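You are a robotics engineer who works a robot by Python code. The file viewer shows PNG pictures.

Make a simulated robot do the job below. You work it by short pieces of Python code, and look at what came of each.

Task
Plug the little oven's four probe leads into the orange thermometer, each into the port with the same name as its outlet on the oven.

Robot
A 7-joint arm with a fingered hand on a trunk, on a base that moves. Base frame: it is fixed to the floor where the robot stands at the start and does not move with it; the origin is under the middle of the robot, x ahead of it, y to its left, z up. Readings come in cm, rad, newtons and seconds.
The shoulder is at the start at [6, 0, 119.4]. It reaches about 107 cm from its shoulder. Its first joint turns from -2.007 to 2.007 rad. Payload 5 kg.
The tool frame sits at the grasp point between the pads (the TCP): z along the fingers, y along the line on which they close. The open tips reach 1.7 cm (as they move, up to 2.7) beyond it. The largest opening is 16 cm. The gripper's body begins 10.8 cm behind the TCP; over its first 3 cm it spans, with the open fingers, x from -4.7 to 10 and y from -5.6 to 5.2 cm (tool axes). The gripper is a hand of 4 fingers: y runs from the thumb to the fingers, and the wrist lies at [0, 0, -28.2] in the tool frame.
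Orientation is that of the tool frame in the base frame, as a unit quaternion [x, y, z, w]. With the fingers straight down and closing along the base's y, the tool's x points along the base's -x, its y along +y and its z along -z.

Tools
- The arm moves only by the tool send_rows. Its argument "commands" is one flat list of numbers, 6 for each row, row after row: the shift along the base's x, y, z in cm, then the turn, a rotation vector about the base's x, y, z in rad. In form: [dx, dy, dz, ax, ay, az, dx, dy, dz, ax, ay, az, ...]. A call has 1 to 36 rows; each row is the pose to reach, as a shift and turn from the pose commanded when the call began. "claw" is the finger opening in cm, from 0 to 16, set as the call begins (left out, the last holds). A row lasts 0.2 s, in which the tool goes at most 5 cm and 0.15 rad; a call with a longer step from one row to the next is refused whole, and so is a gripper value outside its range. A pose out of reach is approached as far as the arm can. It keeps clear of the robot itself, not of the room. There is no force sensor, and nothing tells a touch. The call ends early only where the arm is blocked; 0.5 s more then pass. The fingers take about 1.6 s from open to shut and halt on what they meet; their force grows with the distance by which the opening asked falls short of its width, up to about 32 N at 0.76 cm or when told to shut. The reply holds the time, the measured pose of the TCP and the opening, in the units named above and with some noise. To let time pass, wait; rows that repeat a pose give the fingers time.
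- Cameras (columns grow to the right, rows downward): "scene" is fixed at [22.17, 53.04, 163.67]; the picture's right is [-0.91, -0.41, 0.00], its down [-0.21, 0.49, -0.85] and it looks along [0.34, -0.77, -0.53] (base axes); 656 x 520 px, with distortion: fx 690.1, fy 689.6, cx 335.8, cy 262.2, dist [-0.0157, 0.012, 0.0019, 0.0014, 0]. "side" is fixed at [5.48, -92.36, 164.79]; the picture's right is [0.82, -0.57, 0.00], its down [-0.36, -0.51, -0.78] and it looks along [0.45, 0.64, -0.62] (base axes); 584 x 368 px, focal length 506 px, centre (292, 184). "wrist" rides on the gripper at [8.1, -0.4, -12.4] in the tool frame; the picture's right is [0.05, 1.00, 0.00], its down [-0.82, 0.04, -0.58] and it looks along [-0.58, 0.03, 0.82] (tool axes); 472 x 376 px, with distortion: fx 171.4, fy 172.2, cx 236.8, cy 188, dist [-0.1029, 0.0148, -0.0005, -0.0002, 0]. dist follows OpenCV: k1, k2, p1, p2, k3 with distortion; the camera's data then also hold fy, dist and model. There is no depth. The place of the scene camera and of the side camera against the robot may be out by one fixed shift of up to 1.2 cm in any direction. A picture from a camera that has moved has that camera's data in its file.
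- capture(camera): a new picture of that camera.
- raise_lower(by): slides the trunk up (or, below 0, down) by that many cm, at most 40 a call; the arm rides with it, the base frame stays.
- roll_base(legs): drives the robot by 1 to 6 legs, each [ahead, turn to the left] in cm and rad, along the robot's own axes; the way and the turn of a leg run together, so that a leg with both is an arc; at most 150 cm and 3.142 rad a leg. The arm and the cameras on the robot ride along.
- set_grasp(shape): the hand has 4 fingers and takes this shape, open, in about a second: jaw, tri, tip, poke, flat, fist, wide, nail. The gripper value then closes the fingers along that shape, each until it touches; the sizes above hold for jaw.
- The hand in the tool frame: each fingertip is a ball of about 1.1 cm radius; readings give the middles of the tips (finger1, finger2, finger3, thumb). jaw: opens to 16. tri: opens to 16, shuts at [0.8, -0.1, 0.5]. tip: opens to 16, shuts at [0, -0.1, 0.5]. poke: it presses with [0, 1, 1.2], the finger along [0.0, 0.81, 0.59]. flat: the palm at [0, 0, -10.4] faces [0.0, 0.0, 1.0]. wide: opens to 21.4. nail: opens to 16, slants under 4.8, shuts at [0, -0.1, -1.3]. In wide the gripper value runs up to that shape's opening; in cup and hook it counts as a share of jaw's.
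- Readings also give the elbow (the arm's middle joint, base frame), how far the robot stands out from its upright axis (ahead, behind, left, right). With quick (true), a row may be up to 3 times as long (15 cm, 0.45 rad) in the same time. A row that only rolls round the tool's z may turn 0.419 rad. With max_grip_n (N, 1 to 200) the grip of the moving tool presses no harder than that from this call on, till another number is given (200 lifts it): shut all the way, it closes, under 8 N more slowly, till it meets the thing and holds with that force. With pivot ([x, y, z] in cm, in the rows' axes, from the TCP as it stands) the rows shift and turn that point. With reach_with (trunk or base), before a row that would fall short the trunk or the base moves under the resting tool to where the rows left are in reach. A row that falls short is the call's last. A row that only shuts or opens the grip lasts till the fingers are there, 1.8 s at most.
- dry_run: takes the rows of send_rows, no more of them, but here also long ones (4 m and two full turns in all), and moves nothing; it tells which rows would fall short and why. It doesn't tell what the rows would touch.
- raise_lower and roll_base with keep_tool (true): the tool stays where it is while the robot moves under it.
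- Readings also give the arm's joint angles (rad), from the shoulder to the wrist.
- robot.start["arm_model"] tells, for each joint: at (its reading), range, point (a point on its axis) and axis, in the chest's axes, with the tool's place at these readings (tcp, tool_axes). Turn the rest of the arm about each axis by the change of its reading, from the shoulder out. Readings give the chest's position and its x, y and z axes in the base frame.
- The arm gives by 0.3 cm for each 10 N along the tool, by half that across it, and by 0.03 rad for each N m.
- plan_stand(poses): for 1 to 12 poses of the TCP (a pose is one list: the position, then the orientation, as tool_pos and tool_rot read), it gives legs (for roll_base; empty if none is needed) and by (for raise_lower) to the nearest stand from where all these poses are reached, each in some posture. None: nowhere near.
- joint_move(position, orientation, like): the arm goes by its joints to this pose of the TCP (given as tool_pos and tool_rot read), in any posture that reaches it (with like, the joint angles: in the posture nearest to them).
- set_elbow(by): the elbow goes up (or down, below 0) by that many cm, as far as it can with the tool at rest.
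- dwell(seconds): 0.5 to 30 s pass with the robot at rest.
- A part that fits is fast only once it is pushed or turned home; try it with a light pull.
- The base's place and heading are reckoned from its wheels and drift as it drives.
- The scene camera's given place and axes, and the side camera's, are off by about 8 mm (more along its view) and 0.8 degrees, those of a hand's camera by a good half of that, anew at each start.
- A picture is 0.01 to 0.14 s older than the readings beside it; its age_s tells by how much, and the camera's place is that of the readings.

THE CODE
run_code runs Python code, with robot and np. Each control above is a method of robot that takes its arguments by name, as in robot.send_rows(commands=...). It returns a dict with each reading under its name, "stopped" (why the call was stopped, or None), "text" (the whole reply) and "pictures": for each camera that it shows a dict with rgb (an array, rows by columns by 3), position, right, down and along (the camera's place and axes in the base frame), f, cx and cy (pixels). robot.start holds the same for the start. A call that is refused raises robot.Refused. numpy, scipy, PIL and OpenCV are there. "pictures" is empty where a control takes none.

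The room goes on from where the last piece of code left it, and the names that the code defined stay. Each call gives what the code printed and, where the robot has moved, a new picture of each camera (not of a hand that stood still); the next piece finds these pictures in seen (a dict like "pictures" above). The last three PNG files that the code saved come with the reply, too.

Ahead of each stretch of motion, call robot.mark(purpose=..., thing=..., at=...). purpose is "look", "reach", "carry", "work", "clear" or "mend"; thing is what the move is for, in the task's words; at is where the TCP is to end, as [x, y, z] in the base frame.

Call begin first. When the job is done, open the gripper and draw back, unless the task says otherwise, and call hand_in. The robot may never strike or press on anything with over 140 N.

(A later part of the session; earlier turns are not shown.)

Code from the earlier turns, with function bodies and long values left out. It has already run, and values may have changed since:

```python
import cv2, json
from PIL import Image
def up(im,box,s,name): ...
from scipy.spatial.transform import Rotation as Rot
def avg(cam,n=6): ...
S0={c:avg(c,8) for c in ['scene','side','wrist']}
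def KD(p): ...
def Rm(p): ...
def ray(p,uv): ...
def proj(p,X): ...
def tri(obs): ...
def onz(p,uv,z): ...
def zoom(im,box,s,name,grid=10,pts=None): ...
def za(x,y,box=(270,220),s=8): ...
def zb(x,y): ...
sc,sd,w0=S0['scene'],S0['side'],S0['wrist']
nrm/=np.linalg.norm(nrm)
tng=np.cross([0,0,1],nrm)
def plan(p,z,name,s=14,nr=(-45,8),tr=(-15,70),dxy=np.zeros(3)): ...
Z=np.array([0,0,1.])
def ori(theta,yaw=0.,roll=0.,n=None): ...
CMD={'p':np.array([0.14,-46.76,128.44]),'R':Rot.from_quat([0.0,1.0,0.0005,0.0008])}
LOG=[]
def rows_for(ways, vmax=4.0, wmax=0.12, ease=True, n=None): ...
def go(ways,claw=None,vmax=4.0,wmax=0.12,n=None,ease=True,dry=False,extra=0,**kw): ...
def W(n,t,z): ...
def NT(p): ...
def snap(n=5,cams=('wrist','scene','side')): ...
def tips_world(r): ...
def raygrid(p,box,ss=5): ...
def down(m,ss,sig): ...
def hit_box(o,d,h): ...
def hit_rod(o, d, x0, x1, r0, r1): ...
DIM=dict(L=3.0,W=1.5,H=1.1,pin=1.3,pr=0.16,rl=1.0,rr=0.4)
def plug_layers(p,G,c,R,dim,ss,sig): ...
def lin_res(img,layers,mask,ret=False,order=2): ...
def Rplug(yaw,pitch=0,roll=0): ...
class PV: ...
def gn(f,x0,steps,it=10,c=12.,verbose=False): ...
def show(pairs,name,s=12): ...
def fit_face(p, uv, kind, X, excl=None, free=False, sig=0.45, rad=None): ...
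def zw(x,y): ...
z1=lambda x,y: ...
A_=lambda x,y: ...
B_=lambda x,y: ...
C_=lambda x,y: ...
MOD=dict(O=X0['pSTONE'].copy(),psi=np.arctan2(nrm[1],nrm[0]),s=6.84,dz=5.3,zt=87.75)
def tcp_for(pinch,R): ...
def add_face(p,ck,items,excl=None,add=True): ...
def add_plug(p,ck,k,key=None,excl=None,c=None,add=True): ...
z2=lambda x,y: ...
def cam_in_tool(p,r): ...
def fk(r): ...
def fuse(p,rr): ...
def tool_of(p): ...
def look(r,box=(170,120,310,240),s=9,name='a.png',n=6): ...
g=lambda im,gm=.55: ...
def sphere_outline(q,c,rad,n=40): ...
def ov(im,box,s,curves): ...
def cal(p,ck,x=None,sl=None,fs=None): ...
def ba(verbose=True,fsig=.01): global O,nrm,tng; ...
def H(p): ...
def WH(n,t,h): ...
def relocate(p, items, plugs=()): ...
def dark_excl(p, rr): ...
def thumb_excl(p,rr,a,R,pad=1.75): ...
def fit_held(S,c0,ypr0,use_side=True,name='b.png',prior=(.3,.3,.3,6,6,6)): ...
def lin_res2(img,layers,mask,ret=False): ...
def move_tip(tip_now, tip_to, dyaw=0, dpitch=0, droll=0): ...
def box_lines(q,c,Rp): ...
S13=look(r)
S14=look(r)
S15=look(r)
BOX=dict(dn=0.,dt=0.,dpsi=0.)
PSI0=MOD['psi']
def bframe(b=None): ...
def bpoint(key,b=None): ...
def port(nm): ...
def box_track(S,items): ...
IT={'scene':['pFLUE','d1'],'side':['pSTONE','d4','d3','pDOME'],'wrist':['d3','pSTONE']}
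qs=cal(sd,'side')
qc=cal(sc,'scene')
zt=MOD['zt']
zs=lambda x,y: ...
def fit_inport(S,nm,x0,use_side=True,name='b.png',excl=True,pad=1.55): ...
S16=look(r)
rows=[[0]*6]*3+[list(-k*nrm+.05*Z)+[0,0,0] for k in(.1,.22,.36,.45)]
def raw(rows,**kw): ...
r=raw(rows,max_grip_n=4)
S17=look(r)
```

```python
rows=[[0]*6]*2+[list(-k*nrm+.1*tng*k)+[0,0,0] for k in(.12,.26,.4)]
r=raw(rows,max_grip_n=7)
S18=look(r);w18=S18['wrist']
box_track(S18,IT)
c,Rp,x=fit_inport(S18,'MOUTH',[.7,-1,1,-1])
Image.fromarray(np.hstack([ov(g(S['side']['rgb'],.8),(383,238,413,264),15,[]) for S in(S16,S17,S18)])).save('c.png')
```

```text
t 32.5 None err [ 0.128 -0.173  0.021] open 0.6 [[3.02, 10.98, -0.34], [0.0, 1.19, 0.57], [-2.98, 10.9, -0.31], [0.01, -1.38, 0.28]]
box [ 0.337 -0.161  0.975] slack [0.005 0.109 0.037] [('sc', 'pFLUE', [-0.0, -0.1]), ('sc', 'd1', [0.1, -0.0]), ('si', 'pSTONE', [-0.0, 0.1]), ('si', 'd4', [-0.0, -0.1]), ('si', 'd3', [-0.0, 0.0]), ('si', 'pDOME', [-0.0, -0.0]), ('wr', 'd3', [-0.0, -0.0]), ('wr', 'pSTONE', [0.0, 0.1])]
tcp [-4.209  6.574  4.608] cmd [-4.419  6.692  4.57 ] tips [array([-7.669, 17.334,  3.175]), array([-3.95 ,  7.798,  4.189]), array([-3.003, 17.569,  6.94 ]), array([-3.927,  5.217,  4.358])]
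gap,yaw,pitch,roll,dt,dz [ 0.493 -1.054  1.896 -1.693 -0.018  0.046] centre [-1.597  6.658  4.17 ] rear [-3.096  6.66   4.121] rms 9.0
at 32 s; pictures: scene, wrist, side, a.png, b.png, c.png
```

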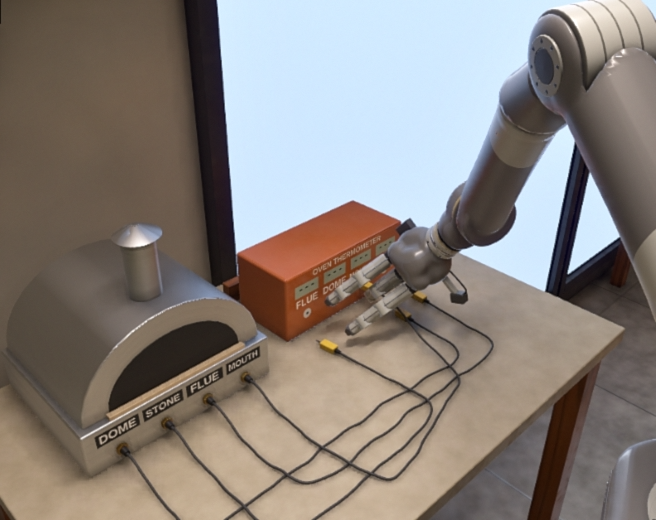

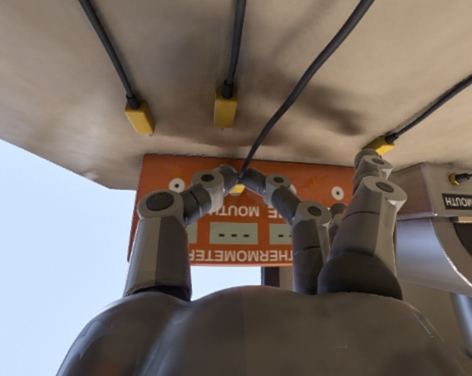

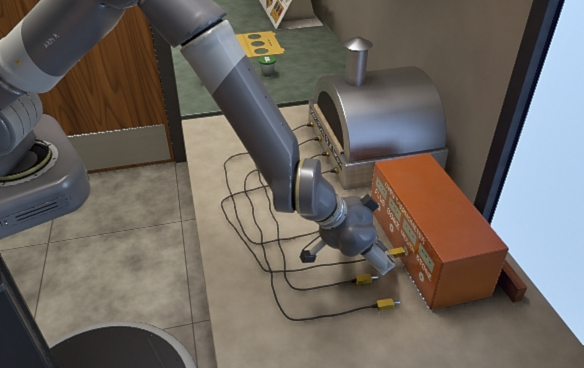

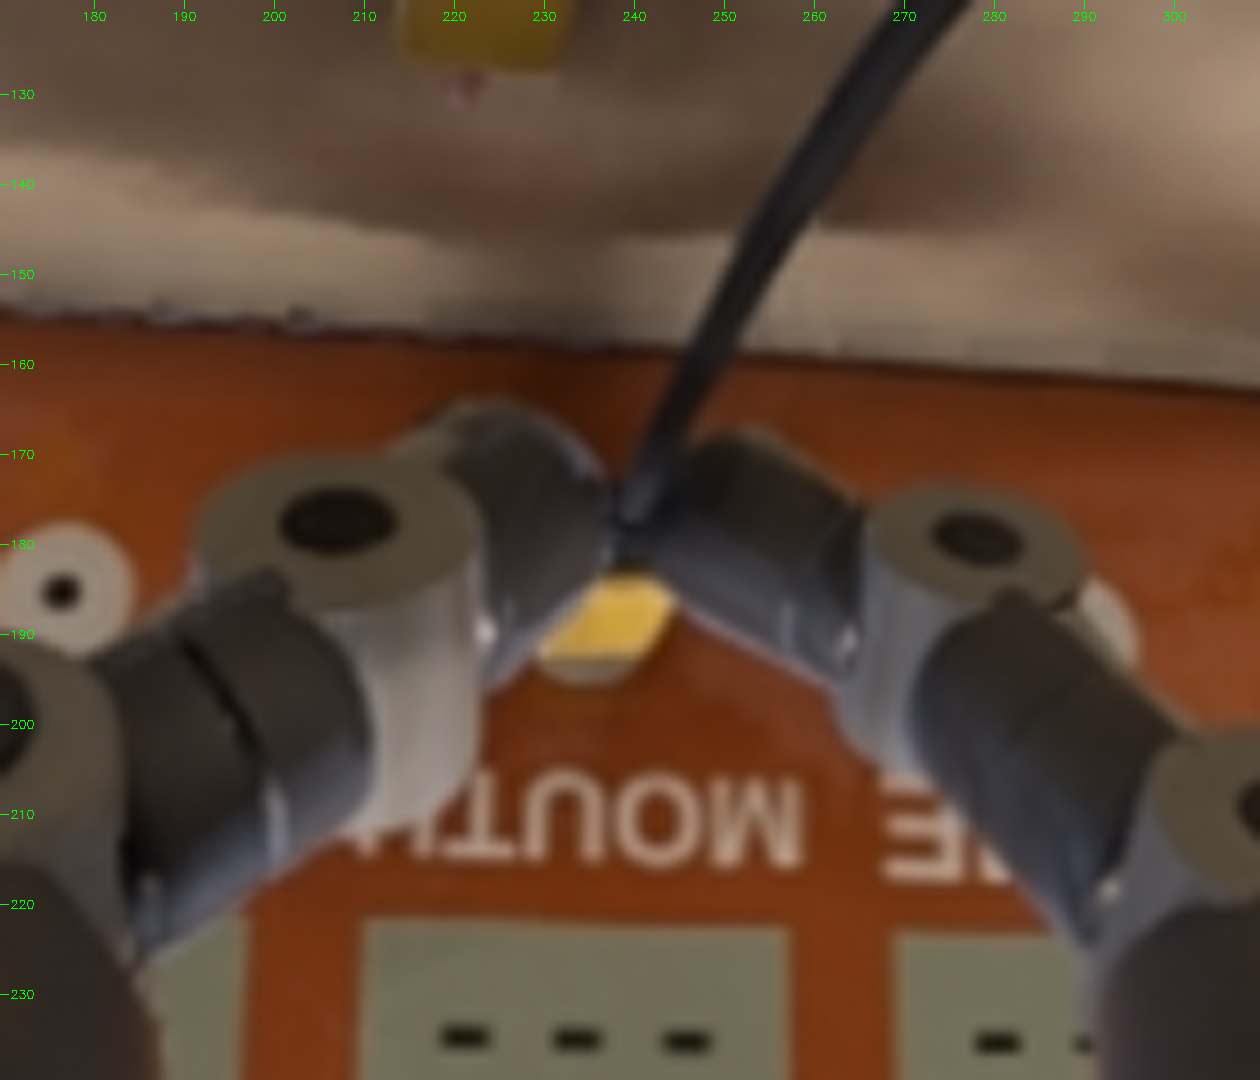

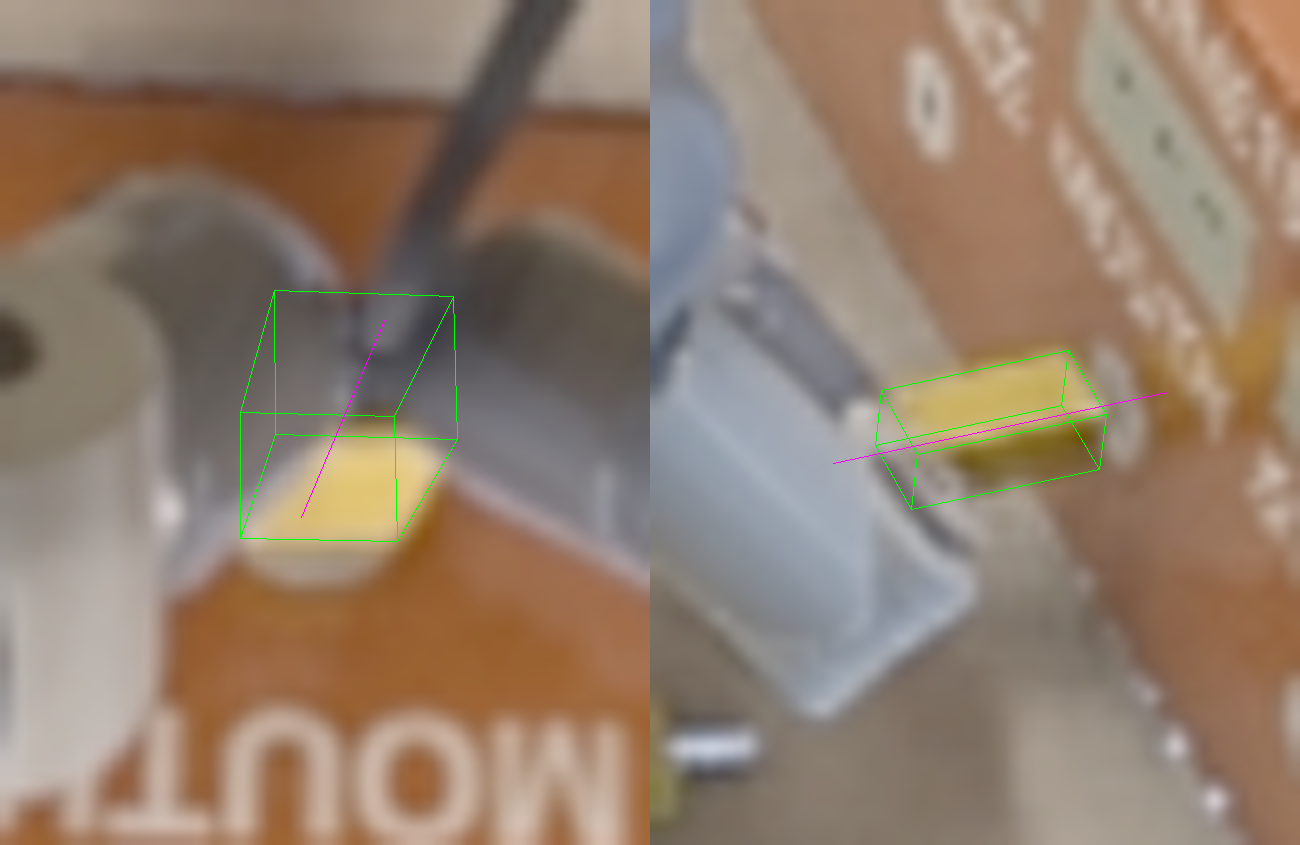

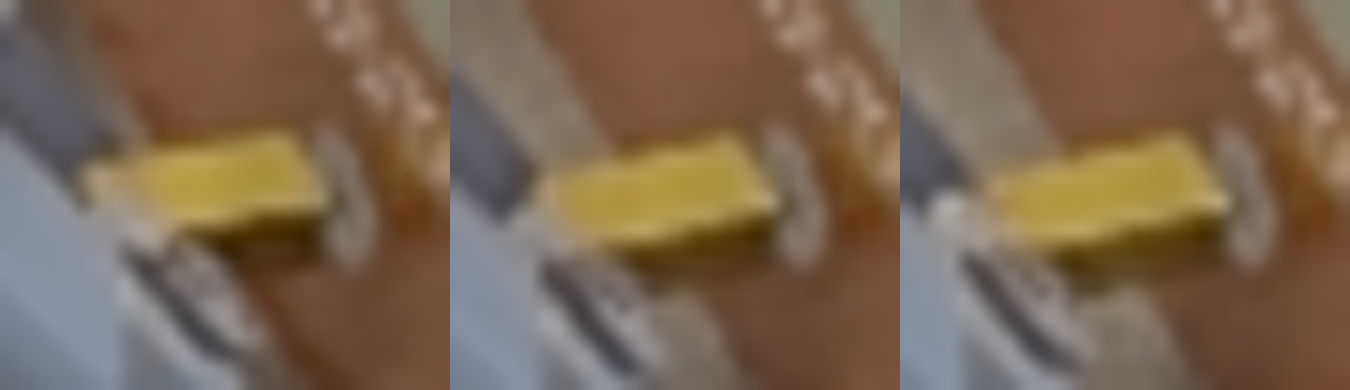

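```python
rows=[list(-k*nrm)+[0,0,0] for k in(.1,.22,.32)]
r=raw(rows)
S19=look(r);w19=S19['wrist']
box_track(S19,IT)
c,Rp,x=fit_inport(S19,'MOUTH',[.7,-1,1,-1])
Image.fromarray(np.hstack([ov(g(S['side']['rgb'],.8),(383,238,413,264),15,[]) for S in(S17,S18,S19)])).save('c.png')
```

```text
t 33.5 None err [ 0.29  -0.094  0.071] open 0.37 [[3.04, 10.77, -0.22], [-0.08, 1.14, 0.56], [-2.95, 10.77, -0.19], [0.05, -1.31, 0.4]]
box [ 0.34  -0.16   1.016] slack [-0.058  0.074  0.004] [('sc', 'pFLUE', [-0.0, -0.1]), ('sc', 'd1', [0.1, -0.1]), ('si', 'pSTONE', [-0.0, 0.0]), ('si', 'd4', [-0.0, -0.1]), ('si', 'd3', [-0.0, -0.1]), ('si', 'pDOME', [-0.0, -0.0]), ('wr', 'd3', [0.0, -0.1]), ('wr', 'pSTONE', [-0.0, 0.1])]
tcp [-4.497  6.664  4.596] cmd [-4.739  6.692  4.57 ] tips [array([-7.87 , 17.227,  3.069]), array([-4.176,  7.842,  4.237]), array([-3.222, 17.531,  6.835]), array([-4.176,  5.384,  4.227])]
gap,yaw,pitch,roll,dt,dz [ 0.455 -1.294  2.954 -1.782  0.006  0.009] centre [-1.551  6.689  4.099] rear [-3.049  6.696  4.021] rms 9.7
at 33 s; pictures: scene, wrist, side, a.png, b.png, c.png
```

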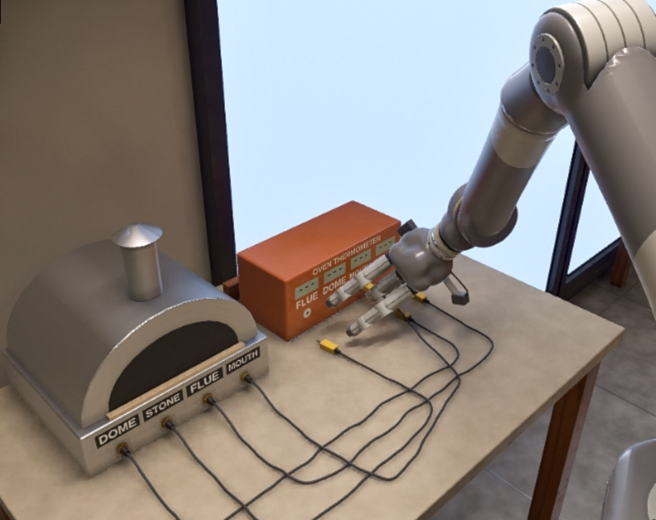

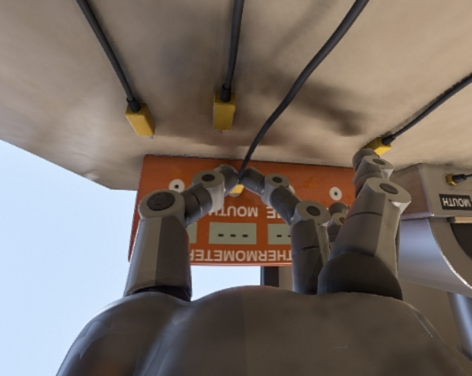

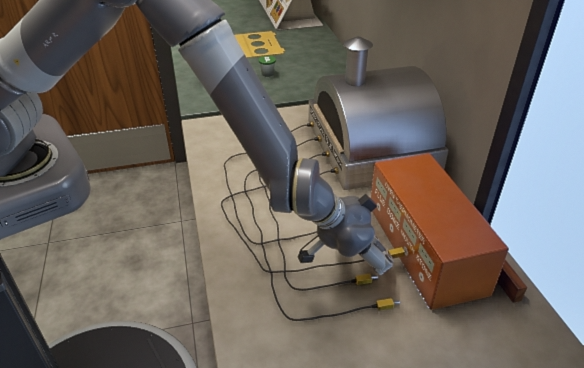

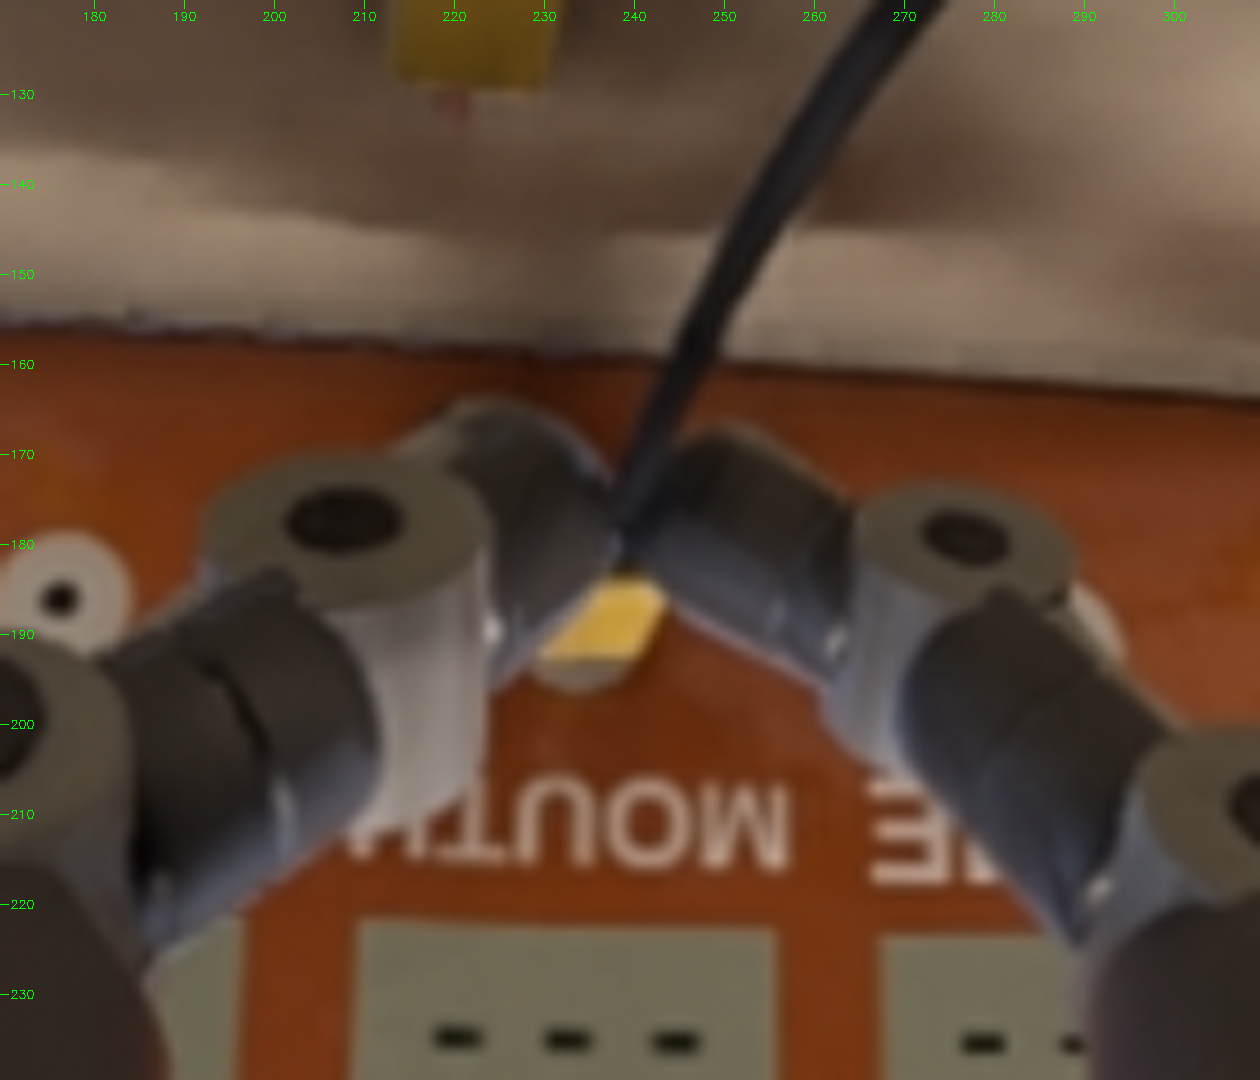

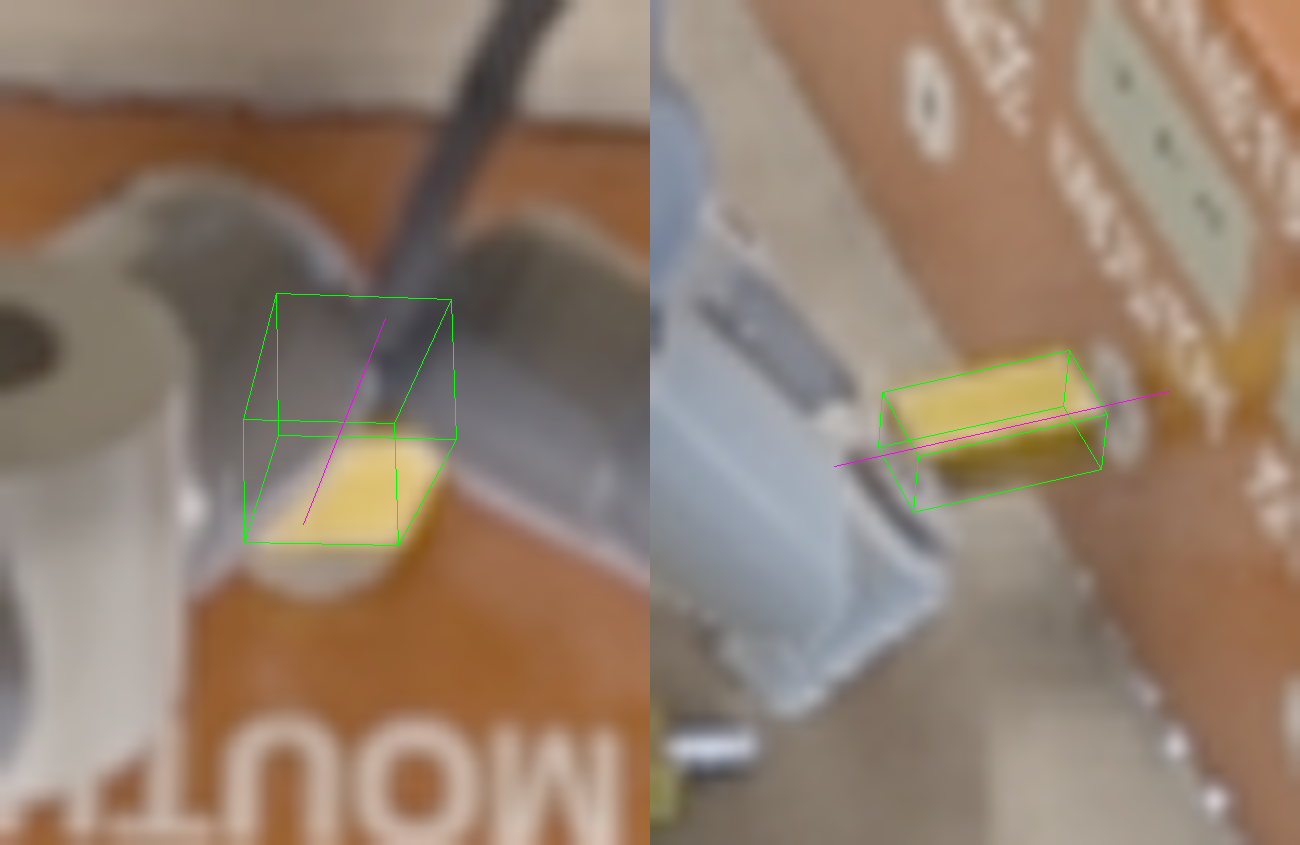

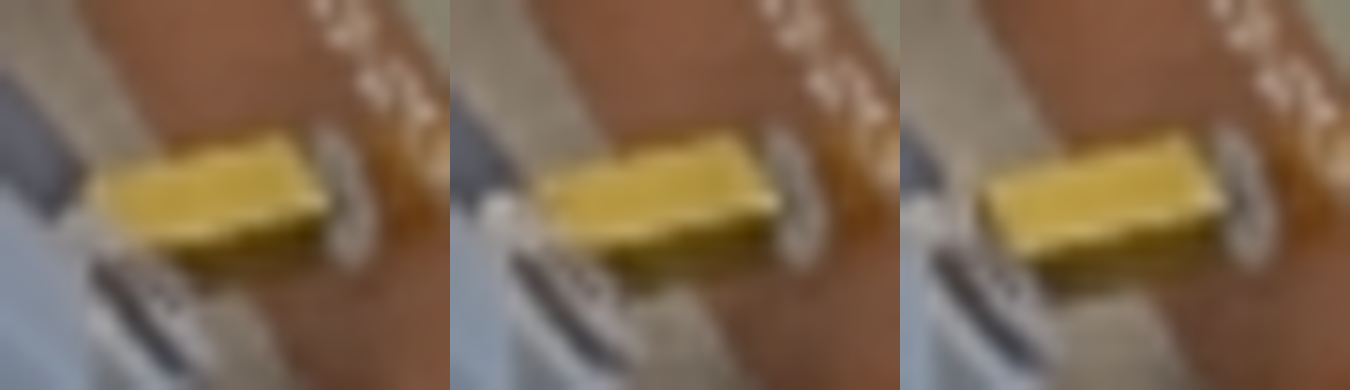

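```python
robot.mark(purpose='work',thing='MOUTH lead plug into MOUTH port',at=[float(v) for v in WH(0,6.7,4.6)])
ks=[0,.15,.4,.7,1.05,1.45,1.85,2.25,2.6,2.9,3.1]
r=raw([list(k*nrm+.03*Z)+[0,0,0] for k in ks],claw=0.7,max_grip_n=28)
S20=look(r);w20=S20['wrist']
def box_coarse(S):
    # coarse search of the box pose by matching the start pictures on the face plane
    best=None;T,Hh=np.meshgrid(np.arange(-14.5,14.6,.2),np.arange(-2,7.5,.2))
    def tex(p,ck,b):
        mid,n,t=bframe(b);X=mid+T[...,None]*t+Hh[...,None]*Z;uv=proj(cal(p,ck),X.reshape(-1,3)).reshape(T.shape+(2,)).astype(np.float32)
        return cv2.remap(cv2.GaussianBlur(p['rgb'],(0,0),.8),uv[...,0],uv[...,1],cv2.INTER_LINEAR).astype(float)
    z=dict(dn=0,dt=0,dpsi=0);ref={ck:tex(S0[ck],ck,z) for ck in('scene','side')}
    def f(x):
        b=dict(dn=x[0],dt=x[1],dpsi=x[2]);return np.concatenate([(tex(S[ck],ck,b)-ref[ck])[::2,::2].ravel() for ck in ref])
    cost=lambda x:np.log1p((f(x)/12)**2).mean()
    return f,cost
f,cost=box_coarse(S20)
G_=[(cost([a,b,c_]),a,b,c_) for a in np.arange(1.2,3.1,.3) for b in np.arange(-1.2,.5,.4) for c_ in np.arange(0,10,1.5)]
x0=min(G_)[1:];x,e=gn(f,x0,[.05,.05,.2],it=10);print(x0,x,e)
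BOX.update(dn=x[0],dt=x[1],dpsi=x[2])
```

```text
t 36.2 None err [-0.369 -0.185  0.061] open 0.9 [[2.93, 10.37, 0.02], [0.06, 1.54, 0.62], [-2.99, 10.38, 0.02], [0.04, -1.6, 0.41]]
(np.float64(1.2), np.float64(2.220446049250313e-16), np.float64(4.5)) [ 1.09  -0.155  4.166] 30.254765527739732
at 36 s; pictures: scene, wrist, side, a.png
```

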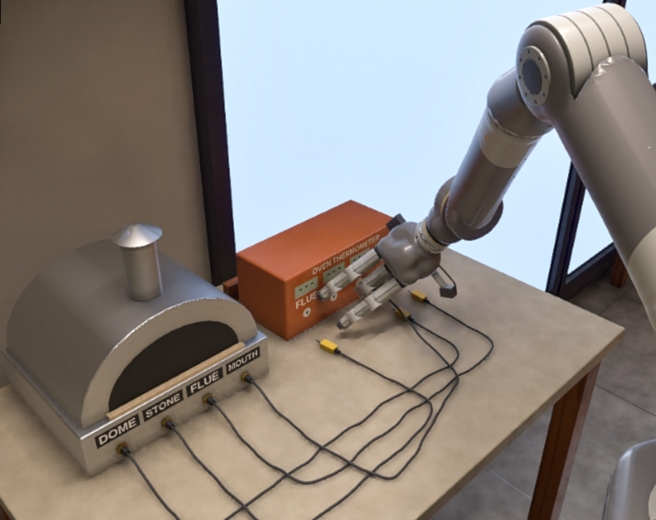

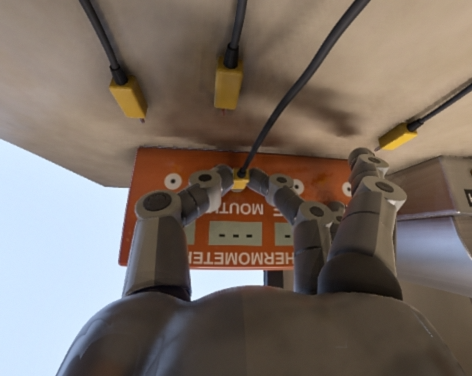

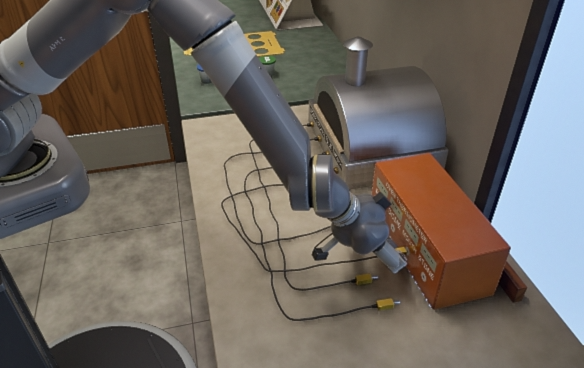

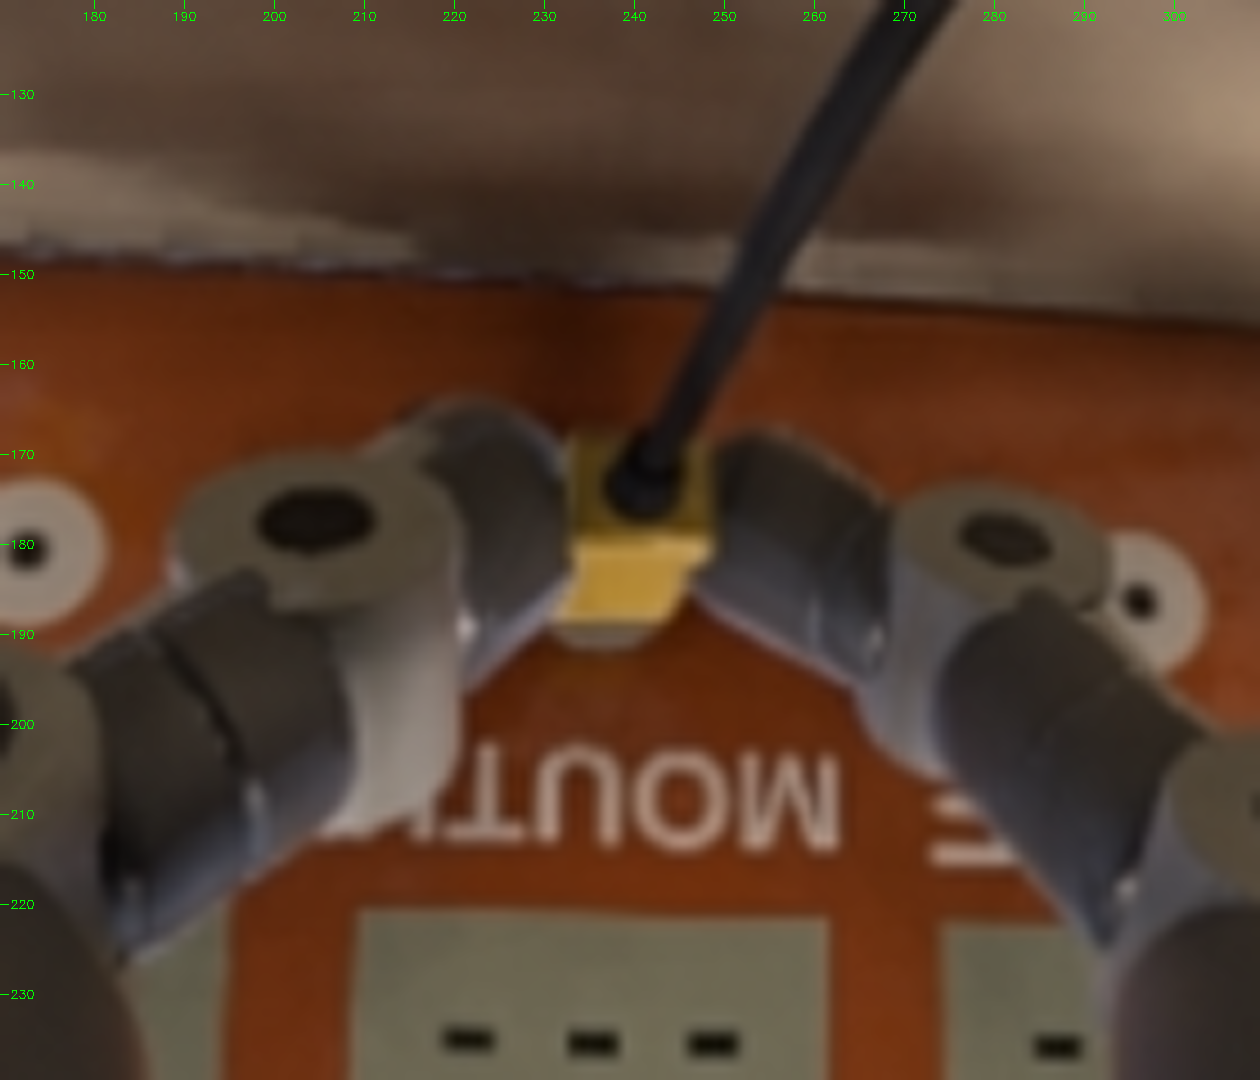

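```python
G_=[(cost([a,b,c_]),a,b,c_) for a in np.arange(0.2,1.5,.2) for b in np.arange(-.8,.5,.2) for c_ in np.arange(0,5,1.)]
x0=min(G_)[1:];x,e=gn(f,x0,[.05,.05,.2],it=10);print(x0,x,e)
BOX.update(dn=x[0],dt=x[1],dpsi=x[2])
IT2={'scene':['pFLUE'],'side':['pSTONE','d4','d3'],'wrist':['d3','pSTONE']}
box_track(S20,IT2);box_track(S20,IT2)
c,Rp,x=fit_inport(S20,'MOUTH',[.3,-1,1,-1])
Image.fromarray(np.hstack([ov(g(S['side']['rgb'],.8),(385,235,420,265),15,[]) for S in(S19,S20)])).save('c.png')
Image.fromarray(np.hstack([ov(g(S['scene']['rgb'],.8),(295,262,375,322),8,[]) for S in(S19,S20)])).save('a.png')
```

```text
(np.float64(0.8), np.float64(-2.220446049250313e-16), np.float64(2.0)) [ 0.781 -0.017  2.261] 29.004347742634152
box [ 0.634 -0.231  1.802] slack [-0.02   0.068  0.088] [('sc', 'pFLUE', [0.0, -0.0]), ('si', 'pSTONE', [0.1, 0.0]), ('si', 'd4', [-0.1, -0.1]), ('si', 'd3', [-0.0, 0.2]), ('wr', 'd3', [-0.1, 0.0]), ('wr', 'pSTONE', [0.1, 0.0])]
tcp [-1.954  6.535  4.613] cmd [-1.639  6.692  4.6  ] tips [array([-5.085, 16.713,  2.964]), array([-1.742,  8.108,  4.123]), array([-0.486, 17.035,  6.678]), array([-1.595,  4.966,  4.237])]
box [ 0.633 -0.234  1.769] slack [-0.024  0.069  0.084] [('sc', 'pFLUE', [0.0, -0.1]), ('si', 'pSTONE', [0.1, 0.0]), ('si', 'd4', [-0.1, -0.2]), ('si', 'd3', [-0.1, 0.2]), ('wr', 'd3', [-0.1, 0.0]), ('wr', 'pSTONE', [0.1, -0.0])]
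tcp [-1.957  6.53   4.615] cmd [-1.639  6.692  4.6  ] tips [array([-5.087, 16.709,  2.967]), array([-1.745,  8.103,  4.126]), array([-0.489, 17.031,  6.681]), array([-1.598,  4.962,  4.24 ])]
gap,yaw,pitch,roll,dt,dz [ 0.544 -2.871  1.349 -2.129 -0.076  0.11 ] centre [-1.302  6.564  4.252] rear [-2.801  6.593  4.217] rms 7.7
at 36 s; pictures: b.png, c.png, a.png
```

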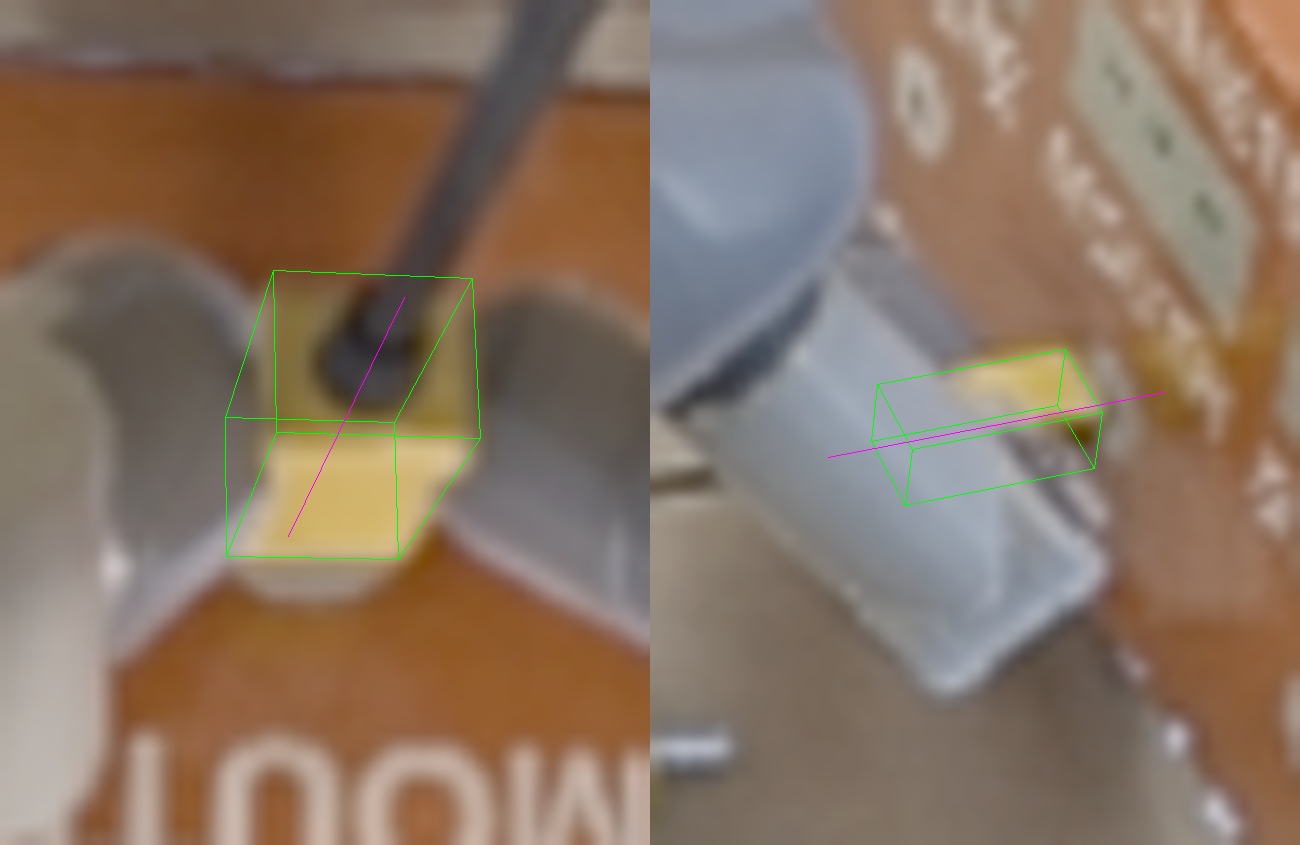

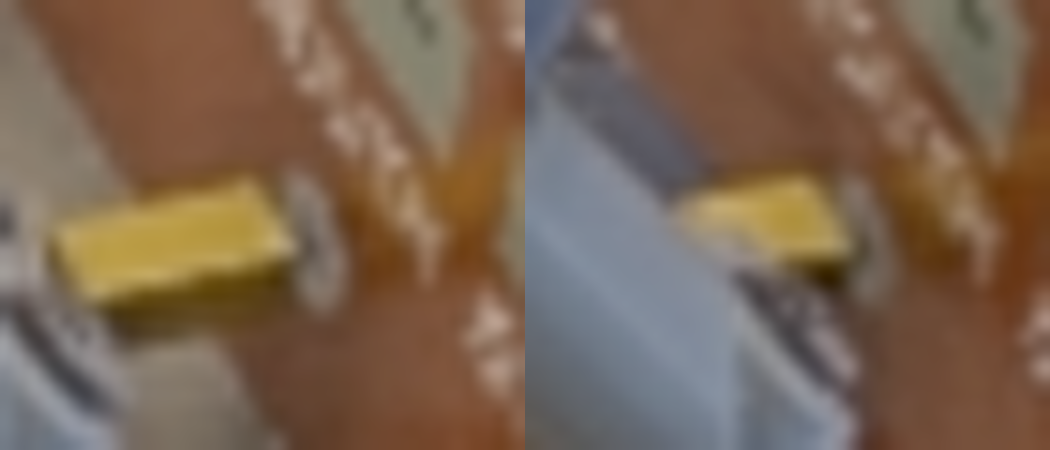

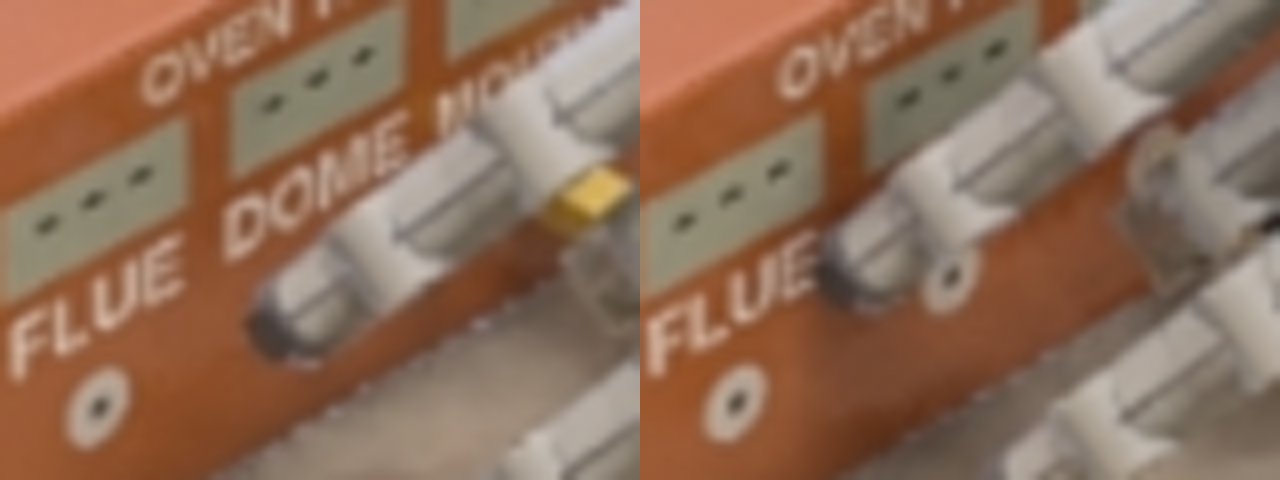

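```python
robot.mark(purpose='work',thing='thermometer back against its stop',at=[float(v) for v in CMD['p']+3.2*nrm])
pv_=WH(-1.65,6.55,4.2)
r=go([move_tip(pv_,pv_+3.1*nrm,dyaw=-1.3)],vmax=.55)
S21=look(r);w21=S21['wrist']
def box_find(S,dn,dt=(-1,.6),dp=(-3,5)):
    f,cost=box_coarse(S)
    G_=[(cost([a,b,c_]),a,b,c_) for a in np.arange(*dn,.2) for b in np.arange(*dt,.25) for c_ in np.arange(*dp,1.)]
    x0=min(G_)[1:];x,e=gn(f,x0,[.05,.05,.2],it=10);print(x0,x,e);BOX.update(dn=x[0],dt=x[1],dpsi=x[2])
box_find(S21,(2.6,4.2))
box_track(S21,IT2);box_track(S21,IT2)
c,Rp,x=fit_inport(S21,'MOUTH',[.4,-1,1,-1])
Image.fromarray(np.hstack([ov(g(S21['side']['rgb'],.8),(465,220,545,320),7,[]),ov(g(S21['scene']['rgb'],.7),(195,235,275,335),7,[])])).save('c.png')
```

```text
rows 9 t 38.5 stopped None pos [63.18, -47.96, 92.72] err(n,t,z) [-0.218 -0.052 -0.049] rot err [-0.002 -0.004  0.021] open 0.79 tips [[3.02, 9.43, 0.38], [0.03, 1.45, 0.67], [-2.98, 10.18, 0.21], [0.04, -1.5, 0.28]]
(np.float64(4.000000000000002), np.float64(0.0), np.float64(3.0)) [4.091 0.1   3.399] 31.79629500352665
box [3.916 0.334 4.285] slack [0.156 0.062 0.045] [('sc', 'pFLUE', [-0.0, 1.2]), ('si', 'pSTONE', [-2.1, -0.1]), ('si', 'd4', [0.0, 1.6]), ('si', 'd3', [2.7, 1.4]), ('wr', 'd3', [-0.2, 0.2]), ('wr', 'pSTONE', [1.1, -0.1])]
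tcp [1.143 6.836 4.529] cmd [1.465 6.692 4.6  ] tips [array([-1.733, 16.105,  2.527]), array([1.423, 8.327, 4.027]), array([ 2.712, 17.143,  6.496]), array([1.416, 5.36 , 4.254])]
box [3.816 0.63  5.468] slack [0.457 0.129 0.223] [('sc', 'pFLUE', [-0.0, 2.5]), ('si', 'pSTONE', [-1.9, 0.1]), ('si', 'd4', [0.0, 0.7]), ('si', 'd3', [1.7, -0.1]), ('wr', 'd3', [-0.1, 0.1]), ('wr', 'pSTONE', [0.6, -0.0])]
tcp [1.294 7.159 4.544] cmd [1.465 6.692 4.6  ] tips [array([-1.583, 16.427,  2.54 ]), array([1.573, 8.65 , 4.041]), array([ 2.861, 17.467,  6.509]), array([1.567, 5.683, 4.269])]
gap,yaw,pitch,roll,dt,dz [ 0.583 -6.102  2.362 -4.96  -0.066 -0.014] centre [2.067 7.436 4.091] rear [0.568 7.452 4.029] rms 8.2
at 39 s; pictures: scene, wrist, side, a.png, b.png, c.png
```

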